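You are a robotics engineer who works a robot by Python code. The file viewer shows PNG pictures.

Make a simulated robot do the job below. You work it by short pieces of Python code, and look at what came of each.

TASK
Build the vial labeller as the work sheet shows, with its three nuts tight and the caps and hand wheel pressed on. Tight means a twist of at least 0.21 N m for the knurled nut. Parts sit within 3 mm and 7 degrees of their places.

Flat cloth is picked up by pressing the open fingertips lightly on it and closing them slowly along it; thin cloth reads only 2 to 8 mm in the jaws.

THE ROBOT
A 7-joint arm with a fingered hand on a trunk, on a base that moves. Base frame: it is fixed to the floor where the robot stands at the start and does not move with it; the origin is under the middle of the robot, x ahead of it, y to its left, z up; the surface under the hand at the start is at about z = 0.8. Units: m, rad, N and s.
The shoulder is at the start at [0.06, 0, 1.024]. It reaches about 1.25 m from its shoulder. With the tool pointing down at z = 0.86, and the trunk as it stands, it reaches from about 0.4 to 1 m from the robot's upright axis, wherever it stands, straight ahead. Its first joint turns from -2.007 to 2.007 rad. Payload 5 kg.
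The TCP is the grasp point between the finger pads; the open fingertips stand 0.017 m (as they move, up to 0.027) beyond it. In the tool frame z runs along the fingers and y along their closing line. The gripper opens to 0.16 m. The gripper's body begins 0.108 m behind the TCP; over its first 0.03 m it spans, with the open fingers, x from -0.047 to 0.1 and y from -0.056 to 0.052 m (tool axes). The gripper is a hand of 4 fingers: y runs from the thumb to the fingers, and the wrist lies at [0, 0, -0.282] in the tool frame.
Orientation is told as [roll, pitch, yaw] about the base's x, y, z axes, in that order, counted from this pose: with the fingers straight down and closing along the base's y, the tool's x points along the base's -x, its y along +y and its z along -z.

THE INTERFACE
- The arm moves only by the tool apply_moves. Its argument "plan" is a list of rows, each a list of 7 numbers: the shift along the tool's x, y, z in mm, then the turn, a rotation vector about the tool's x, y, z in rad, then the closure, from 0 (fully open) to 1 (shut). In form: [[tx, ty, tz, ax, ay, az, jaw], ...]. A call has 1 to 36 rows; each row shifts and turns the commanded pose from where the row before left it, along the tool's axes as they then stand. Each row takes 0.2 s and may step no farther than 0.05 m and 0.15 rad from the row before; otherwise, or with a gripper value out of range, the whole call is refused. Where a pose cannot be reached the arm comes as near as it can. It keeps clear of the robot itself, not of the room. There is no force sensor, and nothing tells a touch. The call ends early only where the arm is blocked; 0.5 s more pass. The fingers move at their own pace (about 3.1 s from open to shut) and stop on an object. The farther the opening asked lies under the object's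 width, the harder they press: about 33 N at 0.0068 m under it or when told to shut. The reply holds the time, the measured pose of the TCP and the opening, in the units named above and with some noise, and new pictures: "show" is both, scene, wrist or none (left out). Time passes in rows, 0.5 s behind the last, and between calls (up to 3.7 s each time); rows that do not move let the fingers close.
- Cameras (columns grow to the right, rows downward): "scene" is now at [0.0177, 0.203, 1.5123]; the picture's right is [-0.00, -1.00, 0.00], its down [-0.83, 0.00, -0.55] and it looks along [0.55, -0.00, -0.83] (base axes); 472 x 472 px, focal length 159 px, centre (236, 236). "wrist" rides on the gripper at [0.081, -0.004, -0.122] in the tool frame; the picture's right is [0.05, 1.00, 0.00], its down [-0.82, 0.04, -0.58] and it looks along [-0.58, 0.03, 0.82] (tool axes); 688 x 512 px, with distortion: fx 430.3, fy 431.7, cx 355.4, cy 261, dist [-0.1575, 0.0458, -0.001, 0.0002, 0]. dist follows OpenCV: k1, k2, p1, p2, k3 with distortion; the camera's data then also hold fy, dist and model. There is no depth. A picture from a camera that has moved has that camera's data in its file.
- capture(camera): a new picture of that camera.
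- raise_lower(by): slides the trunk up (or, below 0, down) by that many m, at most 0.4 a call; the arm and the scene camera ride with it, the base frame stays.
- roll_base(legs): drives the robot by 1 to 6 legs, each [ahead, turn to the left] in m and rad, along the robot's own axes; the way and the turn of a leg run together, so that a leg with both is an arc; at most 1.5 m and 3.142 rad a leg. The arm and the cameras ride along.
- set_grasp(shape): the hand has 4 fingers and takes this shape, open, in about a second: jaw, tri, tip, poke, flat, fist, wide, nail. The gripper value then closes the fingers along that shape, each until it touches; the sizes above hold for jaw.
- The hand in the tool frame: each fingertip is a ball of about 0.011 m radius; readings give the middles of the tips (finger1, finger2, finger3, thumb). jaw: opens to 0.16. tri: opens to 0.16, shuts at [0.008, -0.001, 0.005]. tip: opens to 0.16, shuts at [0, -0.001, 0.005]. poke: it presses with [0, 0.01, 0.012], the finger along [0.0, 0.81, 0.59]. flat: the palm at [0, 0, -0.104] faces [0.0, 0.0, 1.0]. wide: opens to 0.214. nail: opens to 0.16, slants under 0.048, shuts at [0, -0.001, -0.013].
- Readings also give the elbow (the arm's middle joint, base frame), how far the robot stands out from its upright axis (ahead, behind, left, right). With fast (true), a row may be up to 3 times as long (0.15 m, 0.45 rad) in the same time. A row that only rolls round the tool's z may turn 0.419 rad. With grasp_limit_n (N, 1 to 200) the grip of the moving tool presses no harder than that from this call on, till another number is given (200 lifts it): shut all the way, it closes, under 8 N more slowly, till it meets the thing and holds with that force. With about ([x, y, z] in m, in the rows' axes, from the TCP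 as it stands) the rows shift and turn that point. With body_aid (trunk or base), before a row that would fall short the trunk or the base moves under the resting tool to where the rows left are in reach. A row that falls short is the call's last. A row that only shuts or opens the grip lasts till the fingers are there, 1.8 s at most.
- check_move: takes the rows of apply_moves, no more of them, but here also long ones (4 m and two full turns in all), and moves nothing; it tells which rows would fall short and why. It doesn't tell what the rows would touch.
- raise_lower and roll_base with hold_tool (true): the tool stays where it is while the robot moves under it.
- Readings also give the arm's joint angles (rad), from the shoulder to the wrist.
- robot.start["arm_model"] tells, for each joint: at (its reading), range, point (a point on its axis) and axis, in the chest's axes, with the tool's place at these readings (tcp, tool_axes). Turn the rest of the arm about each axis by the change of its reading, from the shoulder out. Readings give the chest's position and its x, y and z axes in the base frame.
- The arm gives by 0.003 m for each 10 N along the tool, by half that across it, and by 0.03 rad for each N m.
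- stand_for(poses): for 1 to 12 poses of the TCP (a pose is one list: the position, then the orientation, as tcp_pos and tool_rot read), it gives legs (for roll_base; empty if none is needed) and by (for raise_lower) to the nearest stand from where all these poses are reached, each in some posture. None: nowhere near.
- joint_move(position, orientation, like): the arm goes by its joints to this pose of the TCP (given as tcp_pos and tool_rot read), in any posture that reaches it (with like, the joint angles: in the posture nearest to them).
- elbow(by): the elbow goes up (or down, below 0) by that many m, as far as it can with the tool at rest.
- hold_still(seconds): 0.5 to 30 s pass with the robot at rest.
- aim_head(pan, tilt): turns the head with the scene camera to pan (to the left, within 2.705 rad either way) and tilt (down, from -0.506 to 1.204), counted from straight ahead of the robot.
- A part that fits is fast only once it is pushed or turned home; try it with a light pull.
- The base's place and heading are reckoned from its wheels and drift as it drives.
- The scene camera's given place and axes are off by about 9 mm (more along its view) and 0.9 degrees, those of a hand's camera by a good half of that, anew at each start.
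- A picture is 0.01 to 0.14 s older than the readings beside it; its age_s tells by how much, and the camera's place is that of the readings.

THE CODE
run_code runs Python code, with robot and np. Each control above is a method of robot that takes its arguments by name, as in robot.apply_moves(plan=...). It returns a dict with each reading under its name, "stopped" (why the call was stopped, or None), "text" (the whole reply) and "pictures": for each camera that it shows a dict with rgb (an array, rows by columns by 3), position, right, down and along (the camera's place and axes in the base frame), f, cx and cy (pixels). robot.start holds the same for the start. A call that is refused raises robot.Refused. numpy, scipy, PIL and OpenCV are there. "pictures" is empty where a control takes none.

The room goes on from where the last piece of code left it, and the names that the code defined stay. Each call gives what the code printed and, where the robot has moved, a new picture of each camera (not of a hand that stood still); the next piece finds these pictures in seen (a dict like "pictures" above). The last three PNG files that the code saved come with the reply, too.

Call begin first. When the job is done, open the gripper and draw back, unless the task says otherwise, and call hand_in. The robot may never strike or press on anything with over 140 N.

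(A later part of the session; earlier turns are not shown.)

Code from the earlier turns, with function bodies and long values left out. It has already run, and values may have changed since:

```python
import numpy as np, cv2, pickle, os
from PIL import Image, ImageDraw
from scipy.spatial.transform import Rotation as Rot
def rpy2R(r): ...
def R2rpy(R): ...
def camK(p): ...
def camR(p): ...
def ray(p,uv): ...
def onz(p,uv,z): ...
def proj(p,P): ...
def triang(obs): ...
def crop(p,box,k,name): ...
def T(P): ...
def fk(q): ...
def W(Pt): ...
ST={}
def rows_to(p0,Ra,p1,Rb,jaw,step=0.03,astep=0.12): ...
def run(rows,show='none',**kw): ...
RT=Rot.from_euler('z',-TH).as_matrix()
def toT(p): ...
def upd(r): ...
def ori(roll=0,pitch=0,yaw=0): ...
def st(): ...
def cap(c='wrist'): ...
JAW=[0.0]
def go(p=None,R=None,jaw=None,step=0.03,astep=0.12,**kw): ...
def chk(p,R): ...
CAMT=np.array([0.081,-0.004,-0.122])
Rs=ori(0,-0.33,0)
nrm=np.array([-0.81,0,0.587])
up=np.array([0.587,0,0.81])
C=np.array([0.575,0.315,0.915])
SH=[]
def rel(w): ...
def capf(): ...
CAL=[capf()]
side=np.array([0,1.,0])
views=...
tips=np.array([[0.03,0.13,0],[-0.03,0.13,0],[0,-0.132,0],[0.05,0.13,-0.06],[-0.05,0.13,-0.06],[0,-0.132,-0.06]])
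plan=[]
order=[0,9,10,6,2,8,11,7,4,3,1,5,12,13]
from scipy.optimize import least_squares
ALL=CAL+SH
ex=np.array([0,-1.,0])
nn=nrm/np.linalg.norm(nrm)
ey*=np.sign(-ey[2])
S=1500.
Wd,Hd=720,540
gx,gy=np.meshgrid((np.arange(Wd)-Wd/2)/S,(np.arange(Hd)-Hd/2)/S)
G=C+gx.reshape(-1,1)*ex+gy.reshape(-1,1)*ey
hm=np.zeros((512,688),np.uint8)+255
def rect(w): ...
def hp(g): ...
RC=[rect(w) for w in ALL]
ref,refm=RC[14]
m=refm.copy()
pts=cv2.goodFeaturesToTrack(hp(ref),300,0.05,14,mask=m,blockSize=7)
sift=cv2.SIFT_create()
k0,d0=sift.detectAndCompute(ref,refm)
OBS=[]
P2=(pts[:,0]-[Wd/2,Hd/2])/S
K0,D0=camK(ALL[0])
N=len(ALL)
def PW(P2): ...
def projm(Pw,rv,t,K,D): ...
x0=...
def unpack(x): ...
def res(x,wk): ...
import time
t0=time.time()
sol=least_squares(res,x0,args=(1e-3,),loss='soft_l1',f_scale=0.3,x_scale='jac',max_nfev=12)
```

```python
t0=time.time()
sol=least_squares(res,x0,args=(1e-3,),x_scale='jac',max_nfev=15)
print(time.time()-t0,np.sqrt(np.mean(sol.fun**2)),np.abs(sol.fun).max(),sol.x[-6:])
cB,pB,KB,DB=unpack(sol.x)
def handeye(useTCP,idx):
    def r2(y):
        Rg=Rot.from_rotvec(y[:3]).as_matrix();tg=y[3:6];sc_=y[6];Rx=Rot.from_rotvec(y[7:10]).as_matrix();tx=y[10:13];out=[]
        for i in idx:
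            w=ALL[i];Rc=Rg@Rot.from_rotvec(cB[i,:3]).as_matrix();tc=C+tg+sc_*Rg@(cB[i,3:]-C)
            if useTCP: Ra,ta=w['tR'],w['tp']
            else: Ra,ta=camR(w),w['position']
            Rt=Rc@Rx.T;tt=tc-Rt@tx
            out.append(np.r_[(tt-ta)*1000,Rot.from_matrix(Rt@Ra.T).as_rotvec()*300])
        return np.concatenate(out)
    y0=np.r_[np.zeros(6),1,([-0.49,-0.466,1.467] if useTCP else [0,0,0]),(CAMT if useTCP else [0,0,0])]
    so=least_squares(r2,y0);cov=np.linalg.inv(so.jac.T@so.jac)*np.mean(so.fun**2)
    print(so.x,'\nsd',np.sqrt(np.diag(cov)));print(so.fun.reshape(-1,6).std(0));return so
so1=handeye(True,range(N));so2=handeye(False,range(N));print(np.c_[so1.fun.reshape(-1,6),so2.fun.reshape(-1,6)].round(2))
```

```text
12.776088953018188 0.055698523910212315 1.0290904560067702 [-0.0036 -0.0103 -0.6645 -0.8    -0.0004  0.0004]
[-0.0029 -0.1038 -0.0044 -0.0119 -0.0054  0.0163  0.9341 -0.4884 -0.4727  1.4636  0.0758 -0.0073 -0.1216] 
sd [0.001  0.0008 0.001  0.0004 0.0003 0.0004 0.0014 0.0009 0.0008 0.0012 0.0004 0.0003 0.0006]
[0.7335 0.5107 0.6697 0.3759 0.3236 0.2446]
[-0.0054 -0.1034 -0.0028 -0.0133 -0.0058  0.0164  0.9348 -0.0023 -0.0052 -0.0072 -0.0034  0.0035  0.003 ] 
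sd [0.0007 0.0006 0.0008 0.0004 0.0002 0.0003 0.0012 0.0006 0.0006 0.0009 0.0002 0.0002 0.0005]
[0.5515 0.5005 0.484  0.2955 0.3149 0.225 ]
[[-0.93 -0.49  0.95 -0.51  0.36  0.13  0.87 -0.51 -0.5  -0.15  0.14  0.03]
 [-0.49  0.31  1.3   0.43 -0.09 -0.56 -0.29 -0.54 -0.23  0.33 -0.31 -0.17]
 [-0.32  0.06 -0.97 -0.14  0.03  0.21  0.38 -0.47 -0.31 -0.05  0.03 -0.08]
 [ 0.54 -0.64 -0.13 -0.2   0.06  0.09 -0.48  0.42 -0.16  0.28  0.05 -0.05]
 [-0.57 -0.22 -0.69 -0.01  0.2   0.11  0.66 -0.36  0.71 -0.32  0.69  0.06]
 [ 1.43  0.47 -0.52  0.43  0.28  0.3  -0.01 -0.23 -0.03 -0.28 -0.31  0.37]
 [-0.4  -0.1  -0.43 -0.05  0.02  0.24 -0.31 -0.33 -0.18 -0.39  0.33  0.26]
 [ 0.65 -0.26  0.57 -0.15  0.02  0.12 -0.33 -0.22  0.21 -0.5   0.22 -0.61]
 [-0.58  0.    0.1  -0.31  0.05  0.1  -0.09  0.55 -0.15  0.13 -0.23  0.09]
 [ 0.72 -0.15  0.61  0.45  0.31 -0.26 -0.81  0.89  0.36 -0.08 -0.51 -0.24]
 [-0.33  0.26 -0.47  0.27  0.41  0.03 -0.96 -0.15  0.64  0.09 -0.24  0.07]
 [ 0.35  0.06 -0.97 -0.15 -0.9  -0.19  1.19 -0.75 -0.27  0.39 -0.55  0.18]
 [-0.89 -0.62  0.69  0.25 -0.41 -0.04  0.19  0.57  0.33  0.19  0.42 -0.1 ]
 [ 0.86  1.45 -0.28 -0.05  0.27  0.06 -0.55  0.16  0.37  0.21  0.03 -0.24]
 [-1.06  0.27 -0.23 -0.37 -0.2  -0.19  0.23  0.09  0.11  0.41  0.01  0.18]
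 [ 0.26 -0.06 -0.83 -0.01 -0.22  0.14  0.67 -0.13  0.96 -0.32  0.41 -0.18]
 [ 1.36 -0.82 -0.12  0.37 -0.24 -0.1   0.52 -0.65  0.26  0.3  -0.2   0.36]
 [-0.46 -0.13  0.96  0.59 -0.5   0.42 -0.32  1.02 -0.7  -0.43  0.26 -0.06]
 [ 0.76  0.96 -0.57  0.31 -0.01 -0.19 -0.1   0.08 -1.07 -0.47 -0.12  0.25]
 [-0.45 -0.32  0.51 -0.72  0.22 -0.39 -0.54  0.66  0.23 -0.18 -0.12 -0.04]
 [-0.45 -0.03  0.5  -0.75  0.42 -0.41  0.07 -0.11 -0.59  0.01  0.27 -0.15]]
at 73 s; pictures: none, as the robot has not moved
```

```python
# refit with given intrinsics, pixel-centre convention
def res_f(x): return res(np.r_[x,[0,0,-0.5,-0.5,0,0]],0)
solf=least_squares(res_f,sol.x[:-6],x_scale='jac',max_nfev=6);print(np.sqrt(np.mean(solf.fun**2)))
cB=solf.x[:6*N].reshape(N,6)
Rn=Rot.from_matrix([rel(w)[1] for w in ALL]).mean().as_matrix();tn=np.mean([rel(w)[0] for w in ALL],0);print(tn,Rot.from_matrix(Rn).as_rotvec())
def fuse(w):
    R2=camR(w)@Rn.T;p2=w['position']-R2@tn
    return (w['tp']+p2)/2, Rot.from_matrix([R2,w['tR']]).mean().as_matrix()
def r3(y):
    Rg=Rot.from_rotvec(y[:3]).as_matrix();tg=y[3:6];sc_=y[6];Rx=Rot.from_rotvec(y[7:10]).as_matrix();tx=y[10:13];out=[]
    for i,w in enumerate(ALL):
        Rc=Rg@Rot.from_rotvec(cB[i,:3]).as_matrix();tc=C+tg+sc_*Rg@(cB[i,3:]-C);ta,Ra=fuse(w)
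        Rt=Rc@Rx.T;tt=tc-Rt@tx
        out.append(np.r_[(tt-ta)*1000,Rot.from_matrix(Rt@Ra.T).as_rotvec()*500])
    return np.concatenate(out)
so=least_squares(r3,so1.x);print(so.x,so.fun.reshape(-1,6).std(0));print(np.sqrt(np.diag(np.linalg.inv(so.jac.T@so.jac)*np.mean(so.fun**2))))
HE={'R':Rot.from_rotvec(so.x[7:10]).as_matrix(),'t':so.x[10:13].copy()}
lib5=r'''
CMD={};LOG=[]
def setpose(w,p,R):
    w['P']=np.array(p);w['Rt']=R;Rc=R@HE['R'];w['position']=w['P']+R@HE['t'];w['right'],w['down'],w['along']=Rc.T;return w
def shot(hold=0.5):
    if hold: upd(robot.hold_still(seconds=hold))
    w=cap();w['raw']={k:w[k].copy() for k in ('position','right','down','along')}
    p,R=fuse(w);w['cx']-=0.5;w['cy']-=0.5;setpose(w,p,R);w['P0']=p;w['R0']=R
    w['q']=np.array(ST['r']['joint angles']);w['tips']=np.array(ST['r']['fingertips']);w['gap']=ST['r']['finger_gap']
    if CMD:
        w['cp']=CMD['p'].copy();w['cR']=CMD['R'].copy();w['e']=np.r_[(p-CMD['p'])*1000,Rot.from_matrix(R@CMD['R'].T).as_rotvec()*1000];LOG.append(w['e'])
    return w
def go(p=None,R=None,jaw=None,step=0.03,astep=0.12,**kw):
    if jaw is not None: JAW[0]=jaw
    p=CMD['p'] if p is None else np.array(p,float); R=CMD['R'] if R is None else R
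    r=run(rows_to(CMD['p'],CMD['R'],p,R,JAW[0],step,astep),**kw)
    if r.get('stopped'):
        CMD['p']=ST['p'].copy();CMD['R']=ST['R'].copy();raise RuntimeError('stopped: '+str(r['stopped']))
    CMD['p']=p.copy();CMD['R']=R.copy()
    return r
def chk(p,R):
    return robot.check_move(plan=rows_to(CMD['p'],CMD['R'],p,R,JAW[0],0.1,0.3))['text'].split('\nfingertips')[0]
def look(X,R,d):
    Rc=R@HE['R'];return np.array(X)-Rc[:,2]*d-R@HE['t']
'''
open('lib5.py','w').write(lib5);exec(lib5)
w=shot();CMD['p']=w['P'].copy();CMD['R']=w['Rt'].copy()
PV=[]
go([0.36,0.15,1.06],ori())
for X,R,d in [((0.37,0.06,0.8),ori(),0.30),((0.37,0.06,0.8),ori(0,0.55,0),0.30)]:
    p=look(X,R,d);print(p,chk(p,R));go(p,R);w=shot();PV.append(w);print(w['e'],w['q'])
crop(PV[0],(0,0,688,512),2,'a.png');crop(PV[1],(0,0,688,512),2,'b.png')
```

```text
0.05586629889832423
[ 0.0818 -0.0043 -0.1228] [-0.4909 -0.4661  1.4668]
[-0.0039 -0.1035 -0.0036 -0.0126 -0.0055  0.0164  0.9345 -0.4884 -0.473   1.4623  0.0763 -0.0073 -0.1221] [0.4404 0.3482 0.3673 0.3857 0.3753 0.2935]
[0.0005 0.0003 0.0005 0.0003 0.0002 0.0003 0.0011 0.0004 0.0004 0.0006 0.0003 0.0002 0.0004]
[0.2726 0.0597 0.9224] every row is in reach
[-0.0561  0.9099  0.0584 -3.6382 -4.8324  0.7513] [ 0.148  0.019  0.307  2.407 -0.014  0.712 -1.396]
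[0.3509 0.0597 0.9552] every row is in reach
[-1.2399  1.0044  0.6993  2.3043  0.9665  3.0998] [ 0.134  0.417  0.286  1.883 -0.028  1.401 -1.395]
at 81 s; pictures: scene, wrist, a.png, b.png
```

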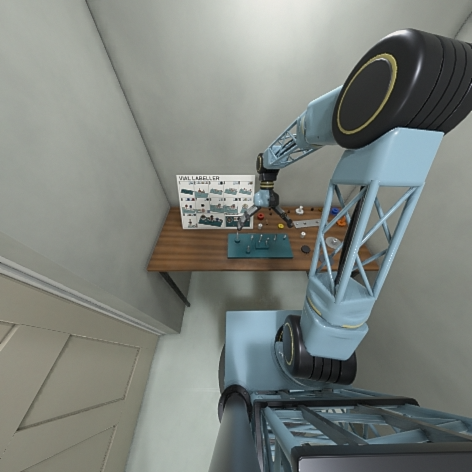

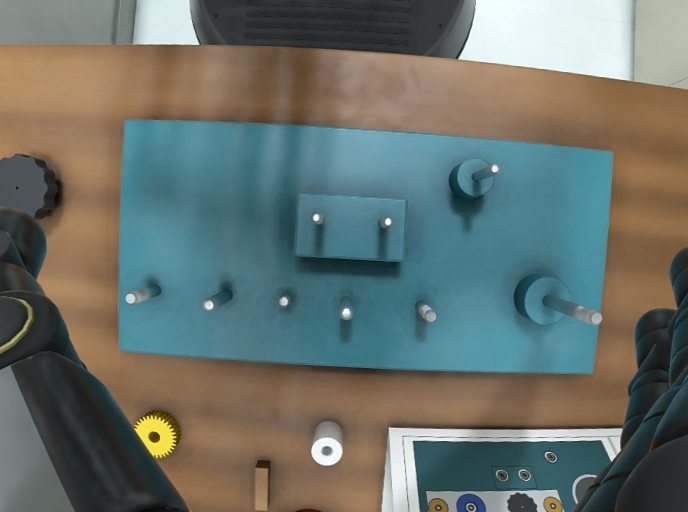

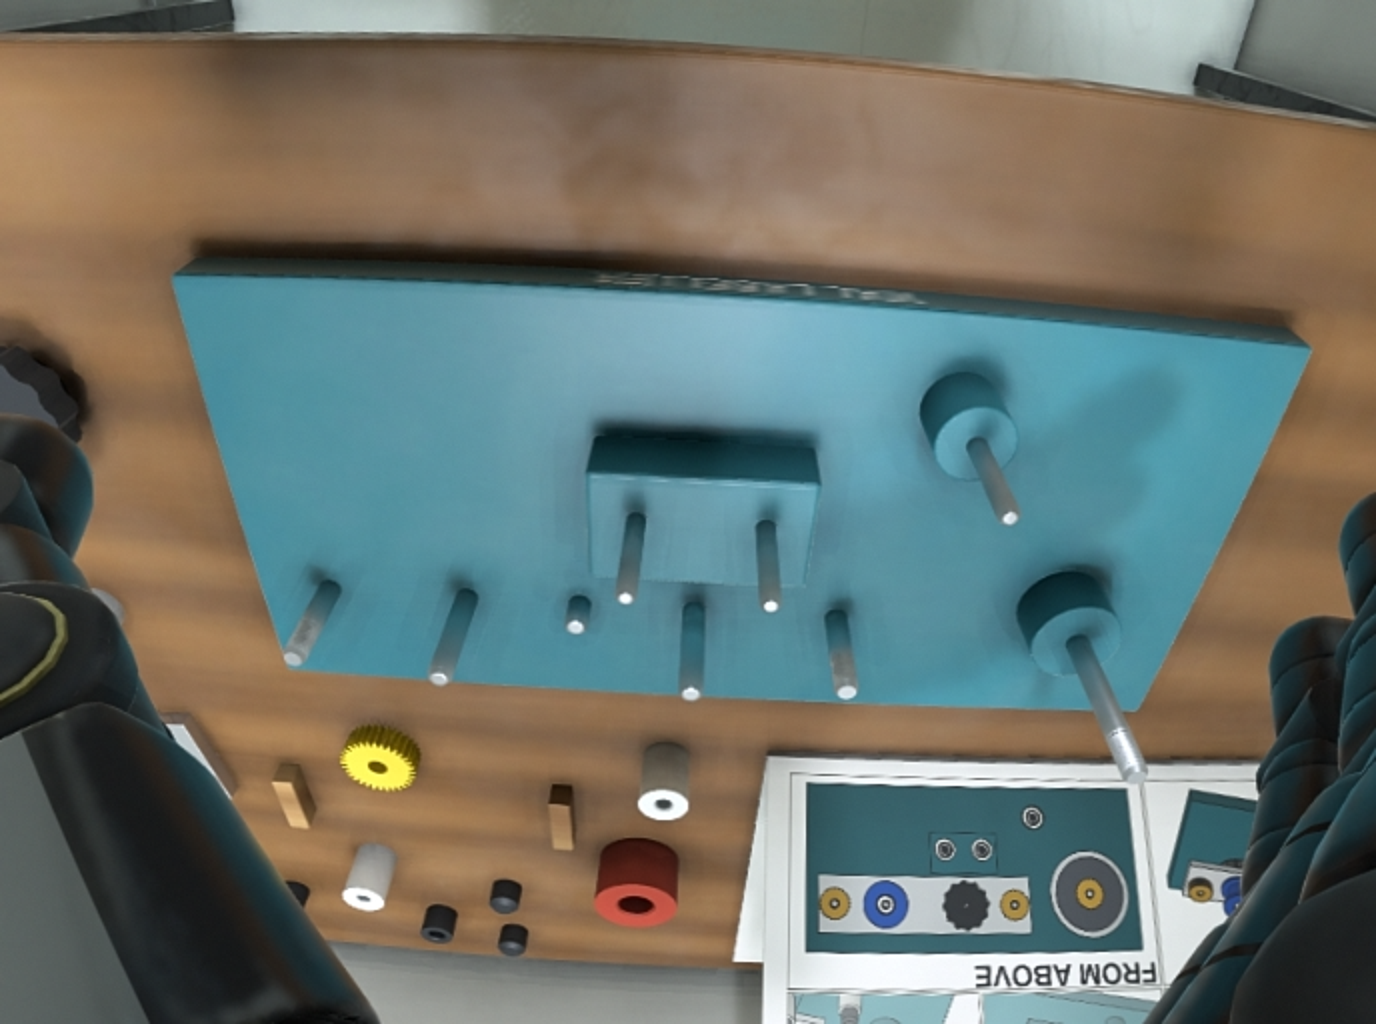

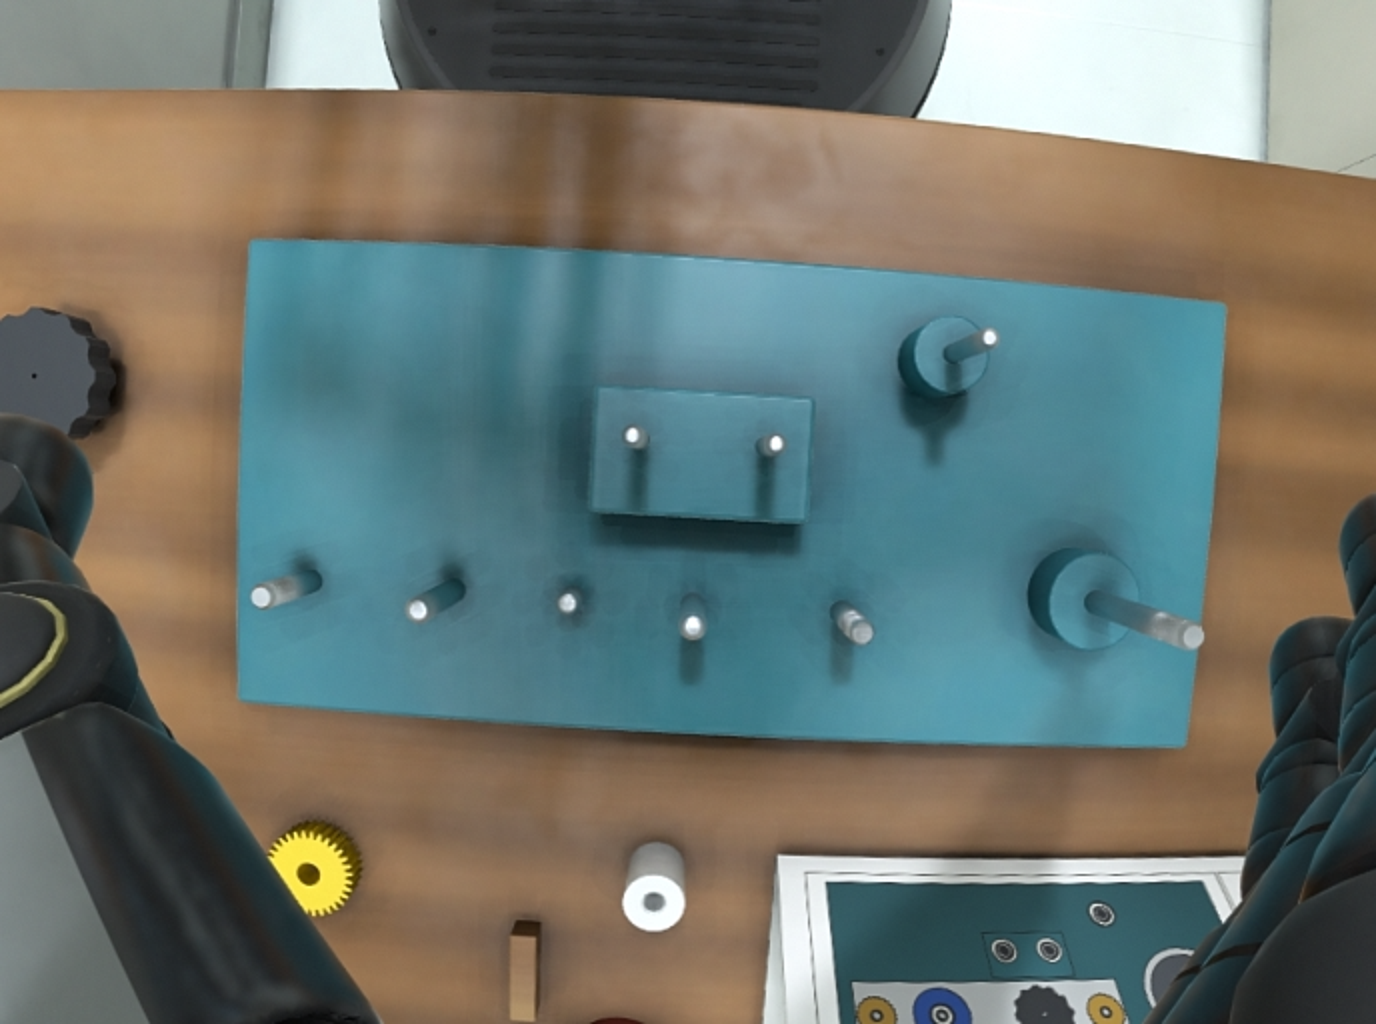

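```python
def px2(u,k=2,o=(0,0)): return ((u[0]+0.5)/k-0.5+o[0],(u[1]+0.5)/k-0.5+o[1])
pairs=dict(sR=((293,660),(261,598)),pW=((438,680),(417,610)),pY=((575,627),(567,604)),pO=((690,694),(692,627)),sL=((847,693),(861,633)),sp=((1135,776),(1191,637)),
 gR=((625,598),(632,435)),gM=((771,606),(776,443)),gL=((1010,518),(990,337)),cFR=((173,275),(250,240)),cFL=((1311,348),(1227,303)),cBL=((1138,711),(1186,747)),cBR=((289,670),(238,700)),
 bFR=((587,473),(597,388)),bFL=((821,484),(814,398)),bBL=((805,586),(805,524)),bBR=((591,575),(590,512)),yel=((377,767),(308,874)),wr1=((663,804),(653,901)))
PT={}
for n,(a,b) in pairs.items():
    X,e=triang([(PV[0],px2(a)),(PV[1],px2(b))]);PT[n]=X;print(n,X,e)
for X,R,d in [((0.37,0.06,0.81),ori(0.35,0.3,0),0.29),((0.37,0.06,0.81),ori(0,0,-0.6),0.30),((0.37,0.06,0.81),ori(0,0,0.6),0.31),((0.37,0.06,0.81),ori(-0.35,0.3,0),0.31)]:
    p=look(X,R,d);c=chk(p,R);print(p,c)
    if 'every' in c: go(p,R);w=shot();PV.append(w);print(w['e'],w['q'])
Image.fromarray(np.vstack([np.hstack([w['rgb'] for w in PV[2:4]]),np.hstack([w['rgb'] for w in PV[-2:]])])).save('a.png')
```

```text
sR [ 0.3944 -0.0722  0.8554] [[0.5, -0.1], [-0.6, -0.1]]
pW [ 0.3941 -0.0227  0.8598] [[0.4, -0.0], [-0.4, -0.0]]
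pY [0.3948 0.0166 0.8313] [[0.2, 0.0], [-0.2, -0.0]]
pO [0.3948 0.0562 0.8591] [[0.0, 0.0], [-0.0, -0.0]]
sL [0.395  0.1057 0.8556] [[-0.5, -0.1], [0.5, 0.0]]
sp [0.3859 0.1851 0.8941] [[-0.5, -0.1], [0.5, -0.0]]
gR [0.3422 0.0378 0.8757] [[0.1, 0.0], [-0.1, -0.0]]
gM [0.3423 0.0755 0.8759] [[-0.3, -0.0], [0.3, 0.0]]
gL [0.3109 0.1311 0.8758] [[-0.3, -0.0], [0.3, -0.0]]
cFR [ 0.2808 -0.099   0.818 ] [[0.1, 0.0], [-0.1, -0.0]]
cFL [0.2824 0.2366 0.8192] [[0.5, 0.1], [-0.4, 0.1]]
cBL [0.4396 0.2361 0.8193] [[-0.2, -0.1], [0.3, -0.0]]
cBR [ 0.4371 -0.0989  0.8203] [[0.3, -0.0], [-0.3, -0.0]]
bFR [0.3277 0.024  0.8399] [[0.4, 0.0], [-0.4, -0.0]]
bFL [0.3271 0.0898 0.8401] [[-0.3, -0.0], [0.3, -0.0]]
bBL [0.3653 0.0897 0.8394] [[-0.7, -0.1], [0.7, 0.0]]
bBR [0.365  0.0238 0.8396] [[-0.1, -0.0], [0.1, 0.0]]
yel [ 0.5028 -0.0783  0.813 ] [[0.4, -0.1], [-0.5, -0.0]]
wr1 [0.4954 0.048  0.8281] [[0.0, 0.0], [-0.0, -0.0]]
[0.3142 0.0208 0.9396] every row is in reach
[-1.3785  0.2672  0.3972 -3.9382 -6.3398  0.9274] [ 0.4    0.246  0.281  2.149  0.278  1.098 -1.798]
[0.2894 0.1147 0.9324] every row is in reach
[-1.967   0.0838  0.7938 -0.2905 -3.3518 -2.6728] [ 0.075  0.056  0.363  2.337 -0.028  0.75  -0.654]
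[0.2852 0.0013 0.9405] every row is in reach
[-2.1405 -0.2579  0.1989 -1.1123  0.2216 -3.3262] [ 0.239  0.     0.243  2.372 -0.002  0.77  -2.159]
[0.3077 0.1042 0.9578] every row is in reach
[-1.1307  0.138  -0.0559 -4.2646 -0.1483 -0.3001] [-0.073  0.279  0.356  2.063 -0.307  1.255 -1.021]
at 90 s; pictures: scene, wrist, a.png
```

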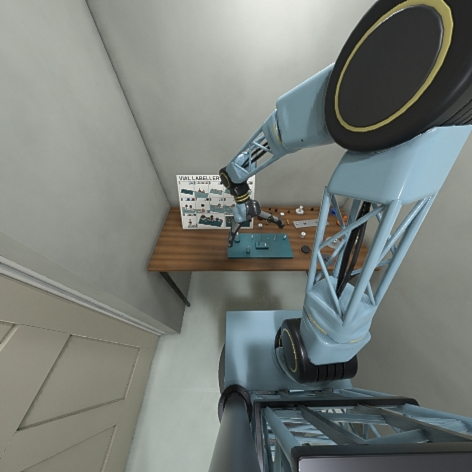

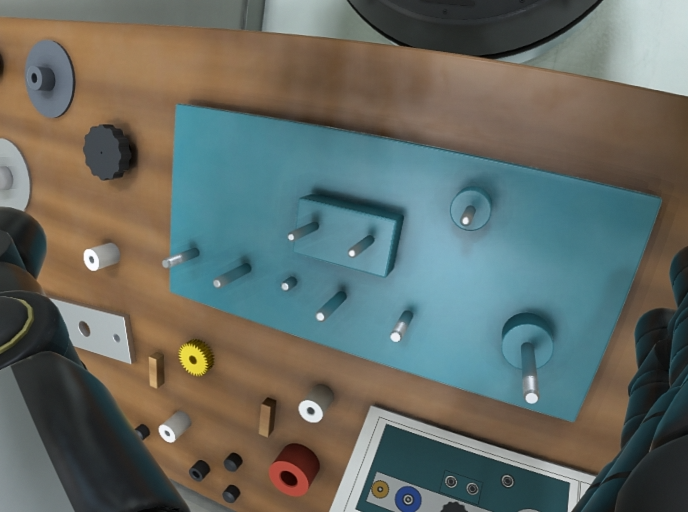

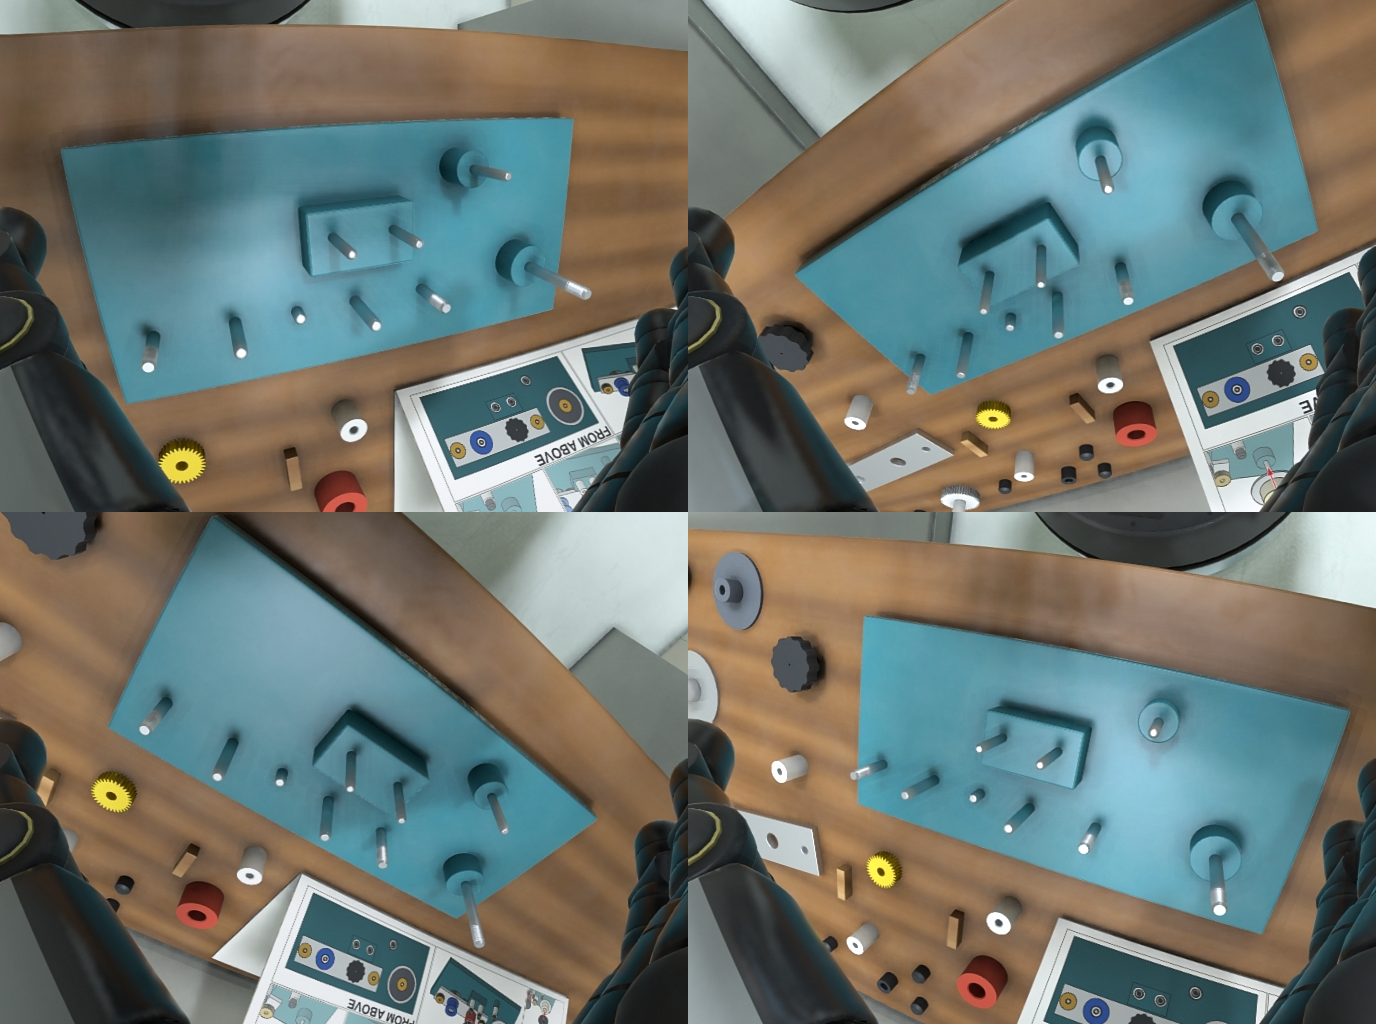

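```python
QV=[]
for X,R,d in [((0.56,-0.03,0.8),ori(0,0,0),0.29),((0.56,-0.05,0.8),ori(0,0.35,0),0.28),((0.55,-0.3,0.8),ori(0,0.35,0),0.30),((0.56,-0.36,0.8),ori(0,0,-0.3),0.30),((0.33,-0.32,0.8),ori(0,0,-0.2),0.29),((0.35,-0.32,0.8),ori(0,0.5,0),0.29)]:
    p=look(X,R,d);c=chk(p,R);print(p,p-0.282*R[:,2],c)
    if 'every' in c: go(p,R);w=shot();QV.append(w);print(w['e'],w['q'])
for i in range(3): crop(QV[i],(0,0,688,512),2,'abc'[i]+'.png')
```

```text
[ 0.4684 -0.0301  0.9142] [ 0.4684 -0.0301  1.1962] every row is in reach
[-0.8954  0.9963 -0.1929  2.2167 -6.9    -1.6079] [ 0.293  0.361  0.284  1.97  -0.133  0.82  -1.499]
[ 0.5158 -0.0498  0.9291] [ 0.6125 -0.0498  1.194 ] every row is in reach
[-2.1032 -0.7956  1.0693  4.0643 -1.5578  1.3694] [ 0.257  0.609  0.262  1.562 -0.152  1.342 -1.52 ]
[ 0.5005 -0.3003  0.9483] [ 0.5972 -0.3003  1.2133] every row is in reach
[-1.7203 -1.2041 -1.0636  1.2545 -1.113   0.1483] [ 0.463  0.665  0.087  1.398 -0.182  1.412 -1.89 ]
[ 0.4669 -0.3315  0.9224] [ 0.4669 -0.3315  1.2044] every row is in reach
[-0.9678 -0.6556  0.5504  2.7648 -3.91   -2.325 ] [ 0.473  0.483 -0.072  1.733  0.045  0.925 -1.824]
[ 0.2402 -0.3019  0.9142] [ 0.2402 -0.3019  1.1962] every row is in reach
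[-0.679   1.1743 -0.0732  5.131  -0.9791 -3.7433] [ 0.48   0.168 -0.253  2.251  0.068  0.733 -2.142]
[ 0.3244 -0.3201  0.9442] [ 0.4596 -0.3201  1.1916] every row is in reach
[-1.8022  0.4538 -0.5986  2.3761 -0.4214 -5.7954] [ 0.351  0.487 -0.216  1.773 -0.157  1.326 -2.054]
at 103 s; pictures: scene, wrist, a.png, b.png, c.png
```

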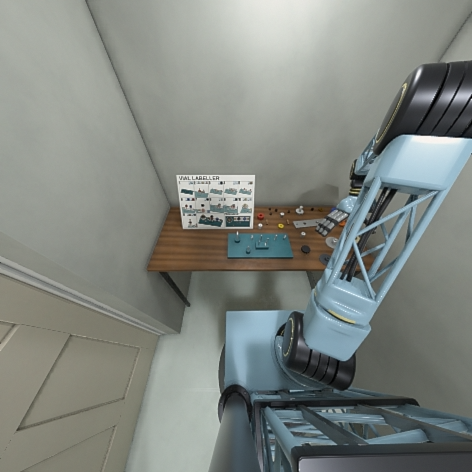

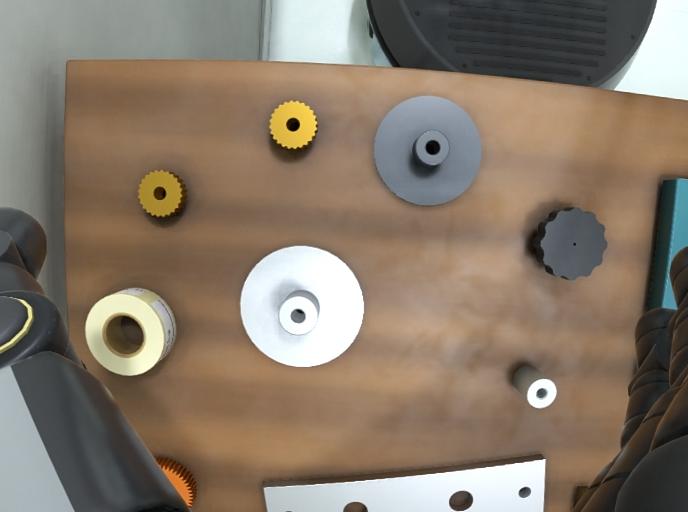

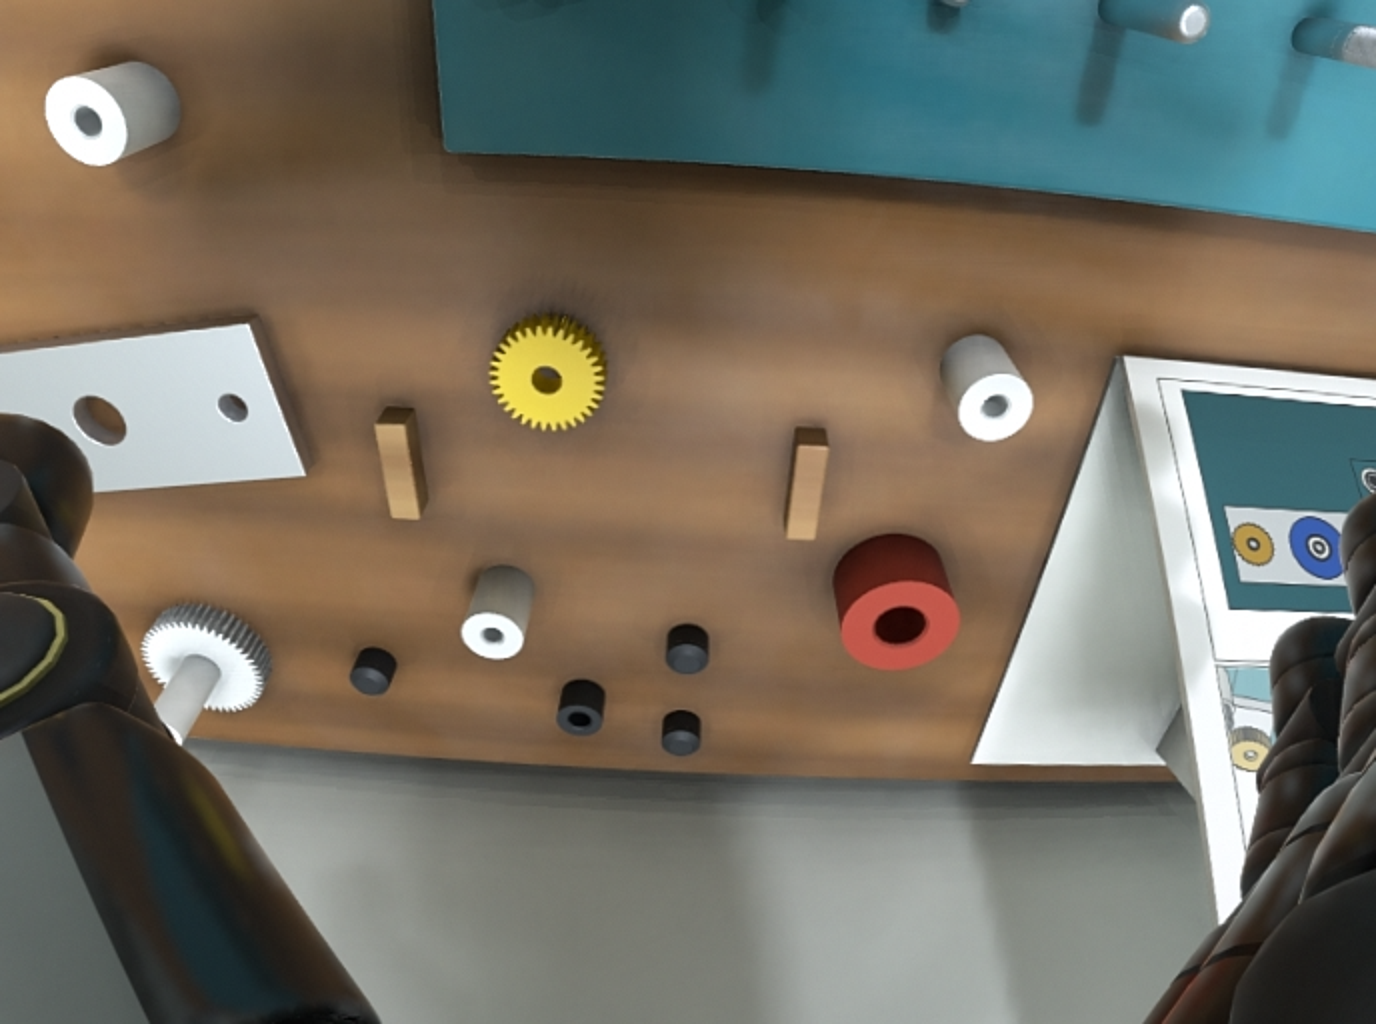

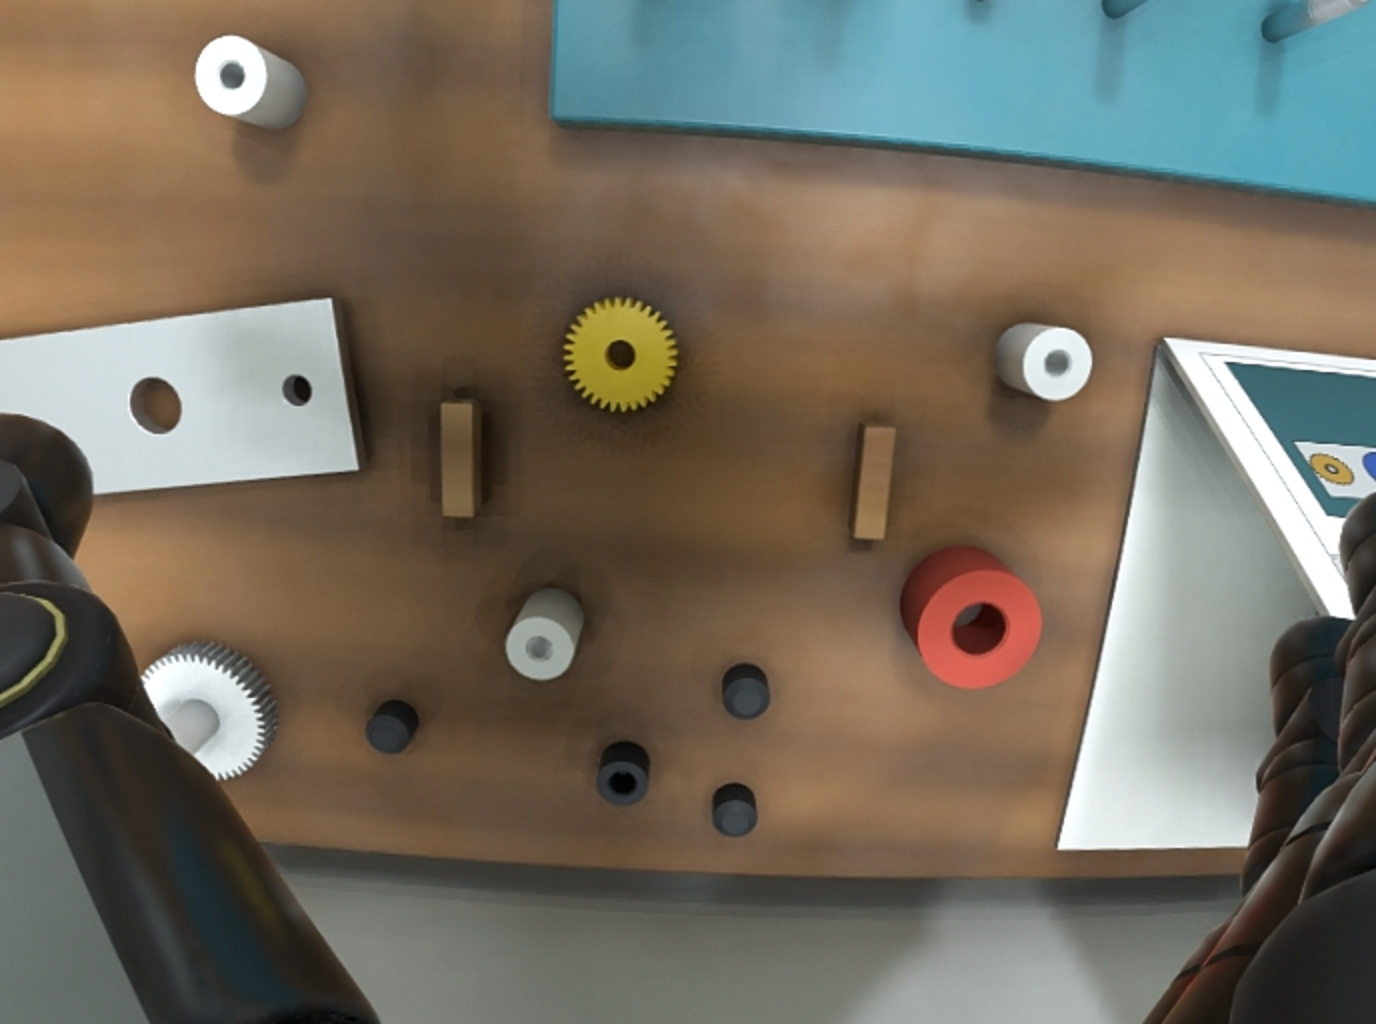

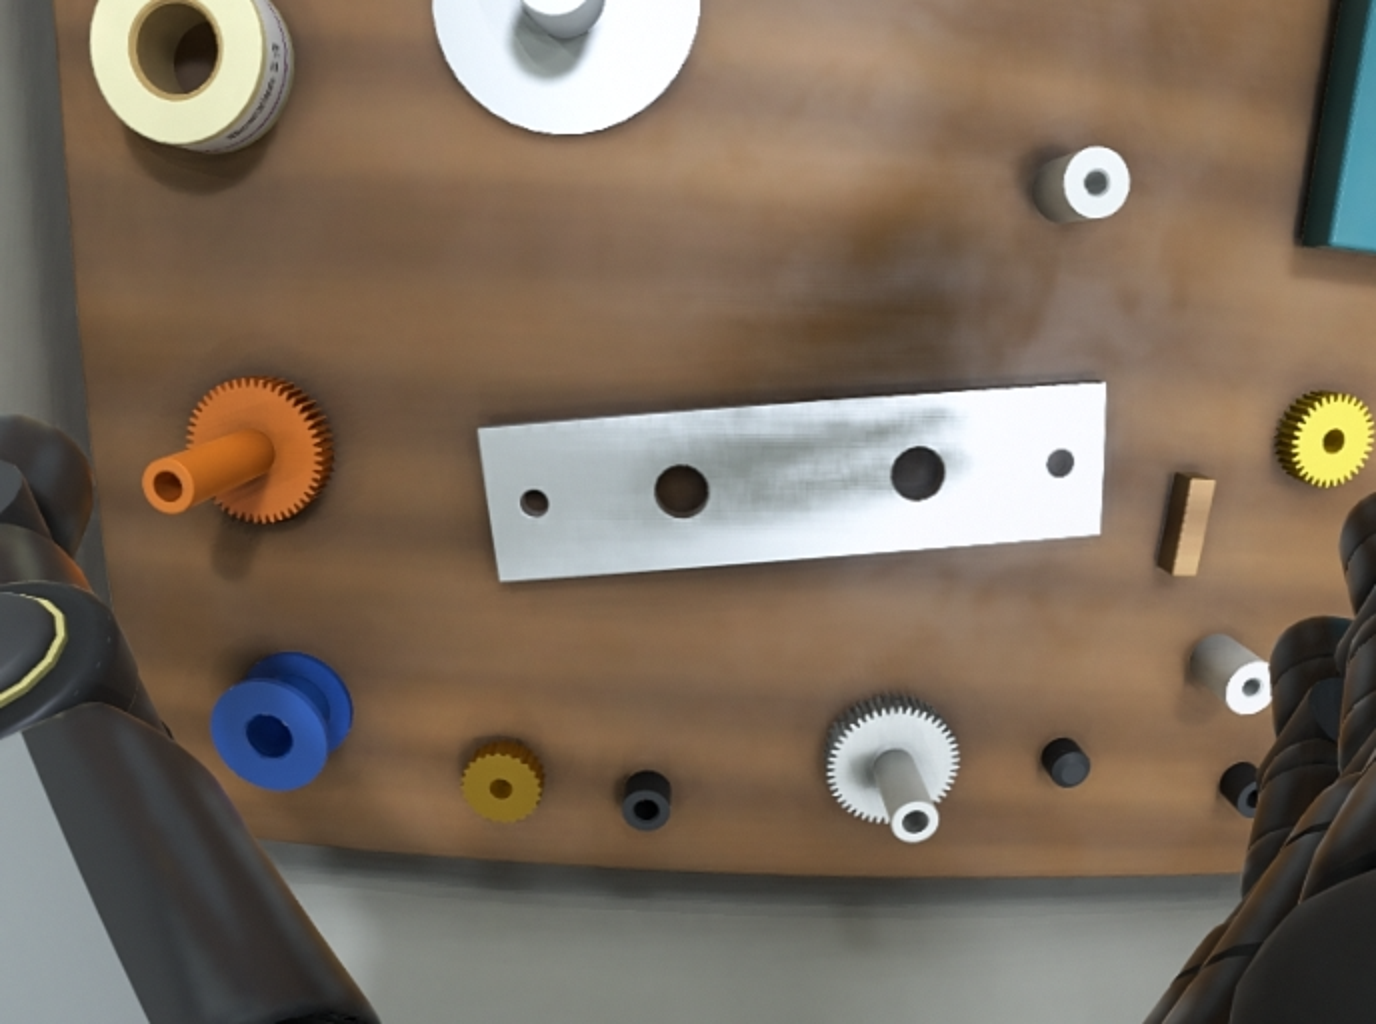

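```python
for i in range(3): crop(QV[3+i],(0,0,688,512),2,'def'[i]+'.png')
```

```text
at 103 s; pictures: d.png, e.png, f.png
```

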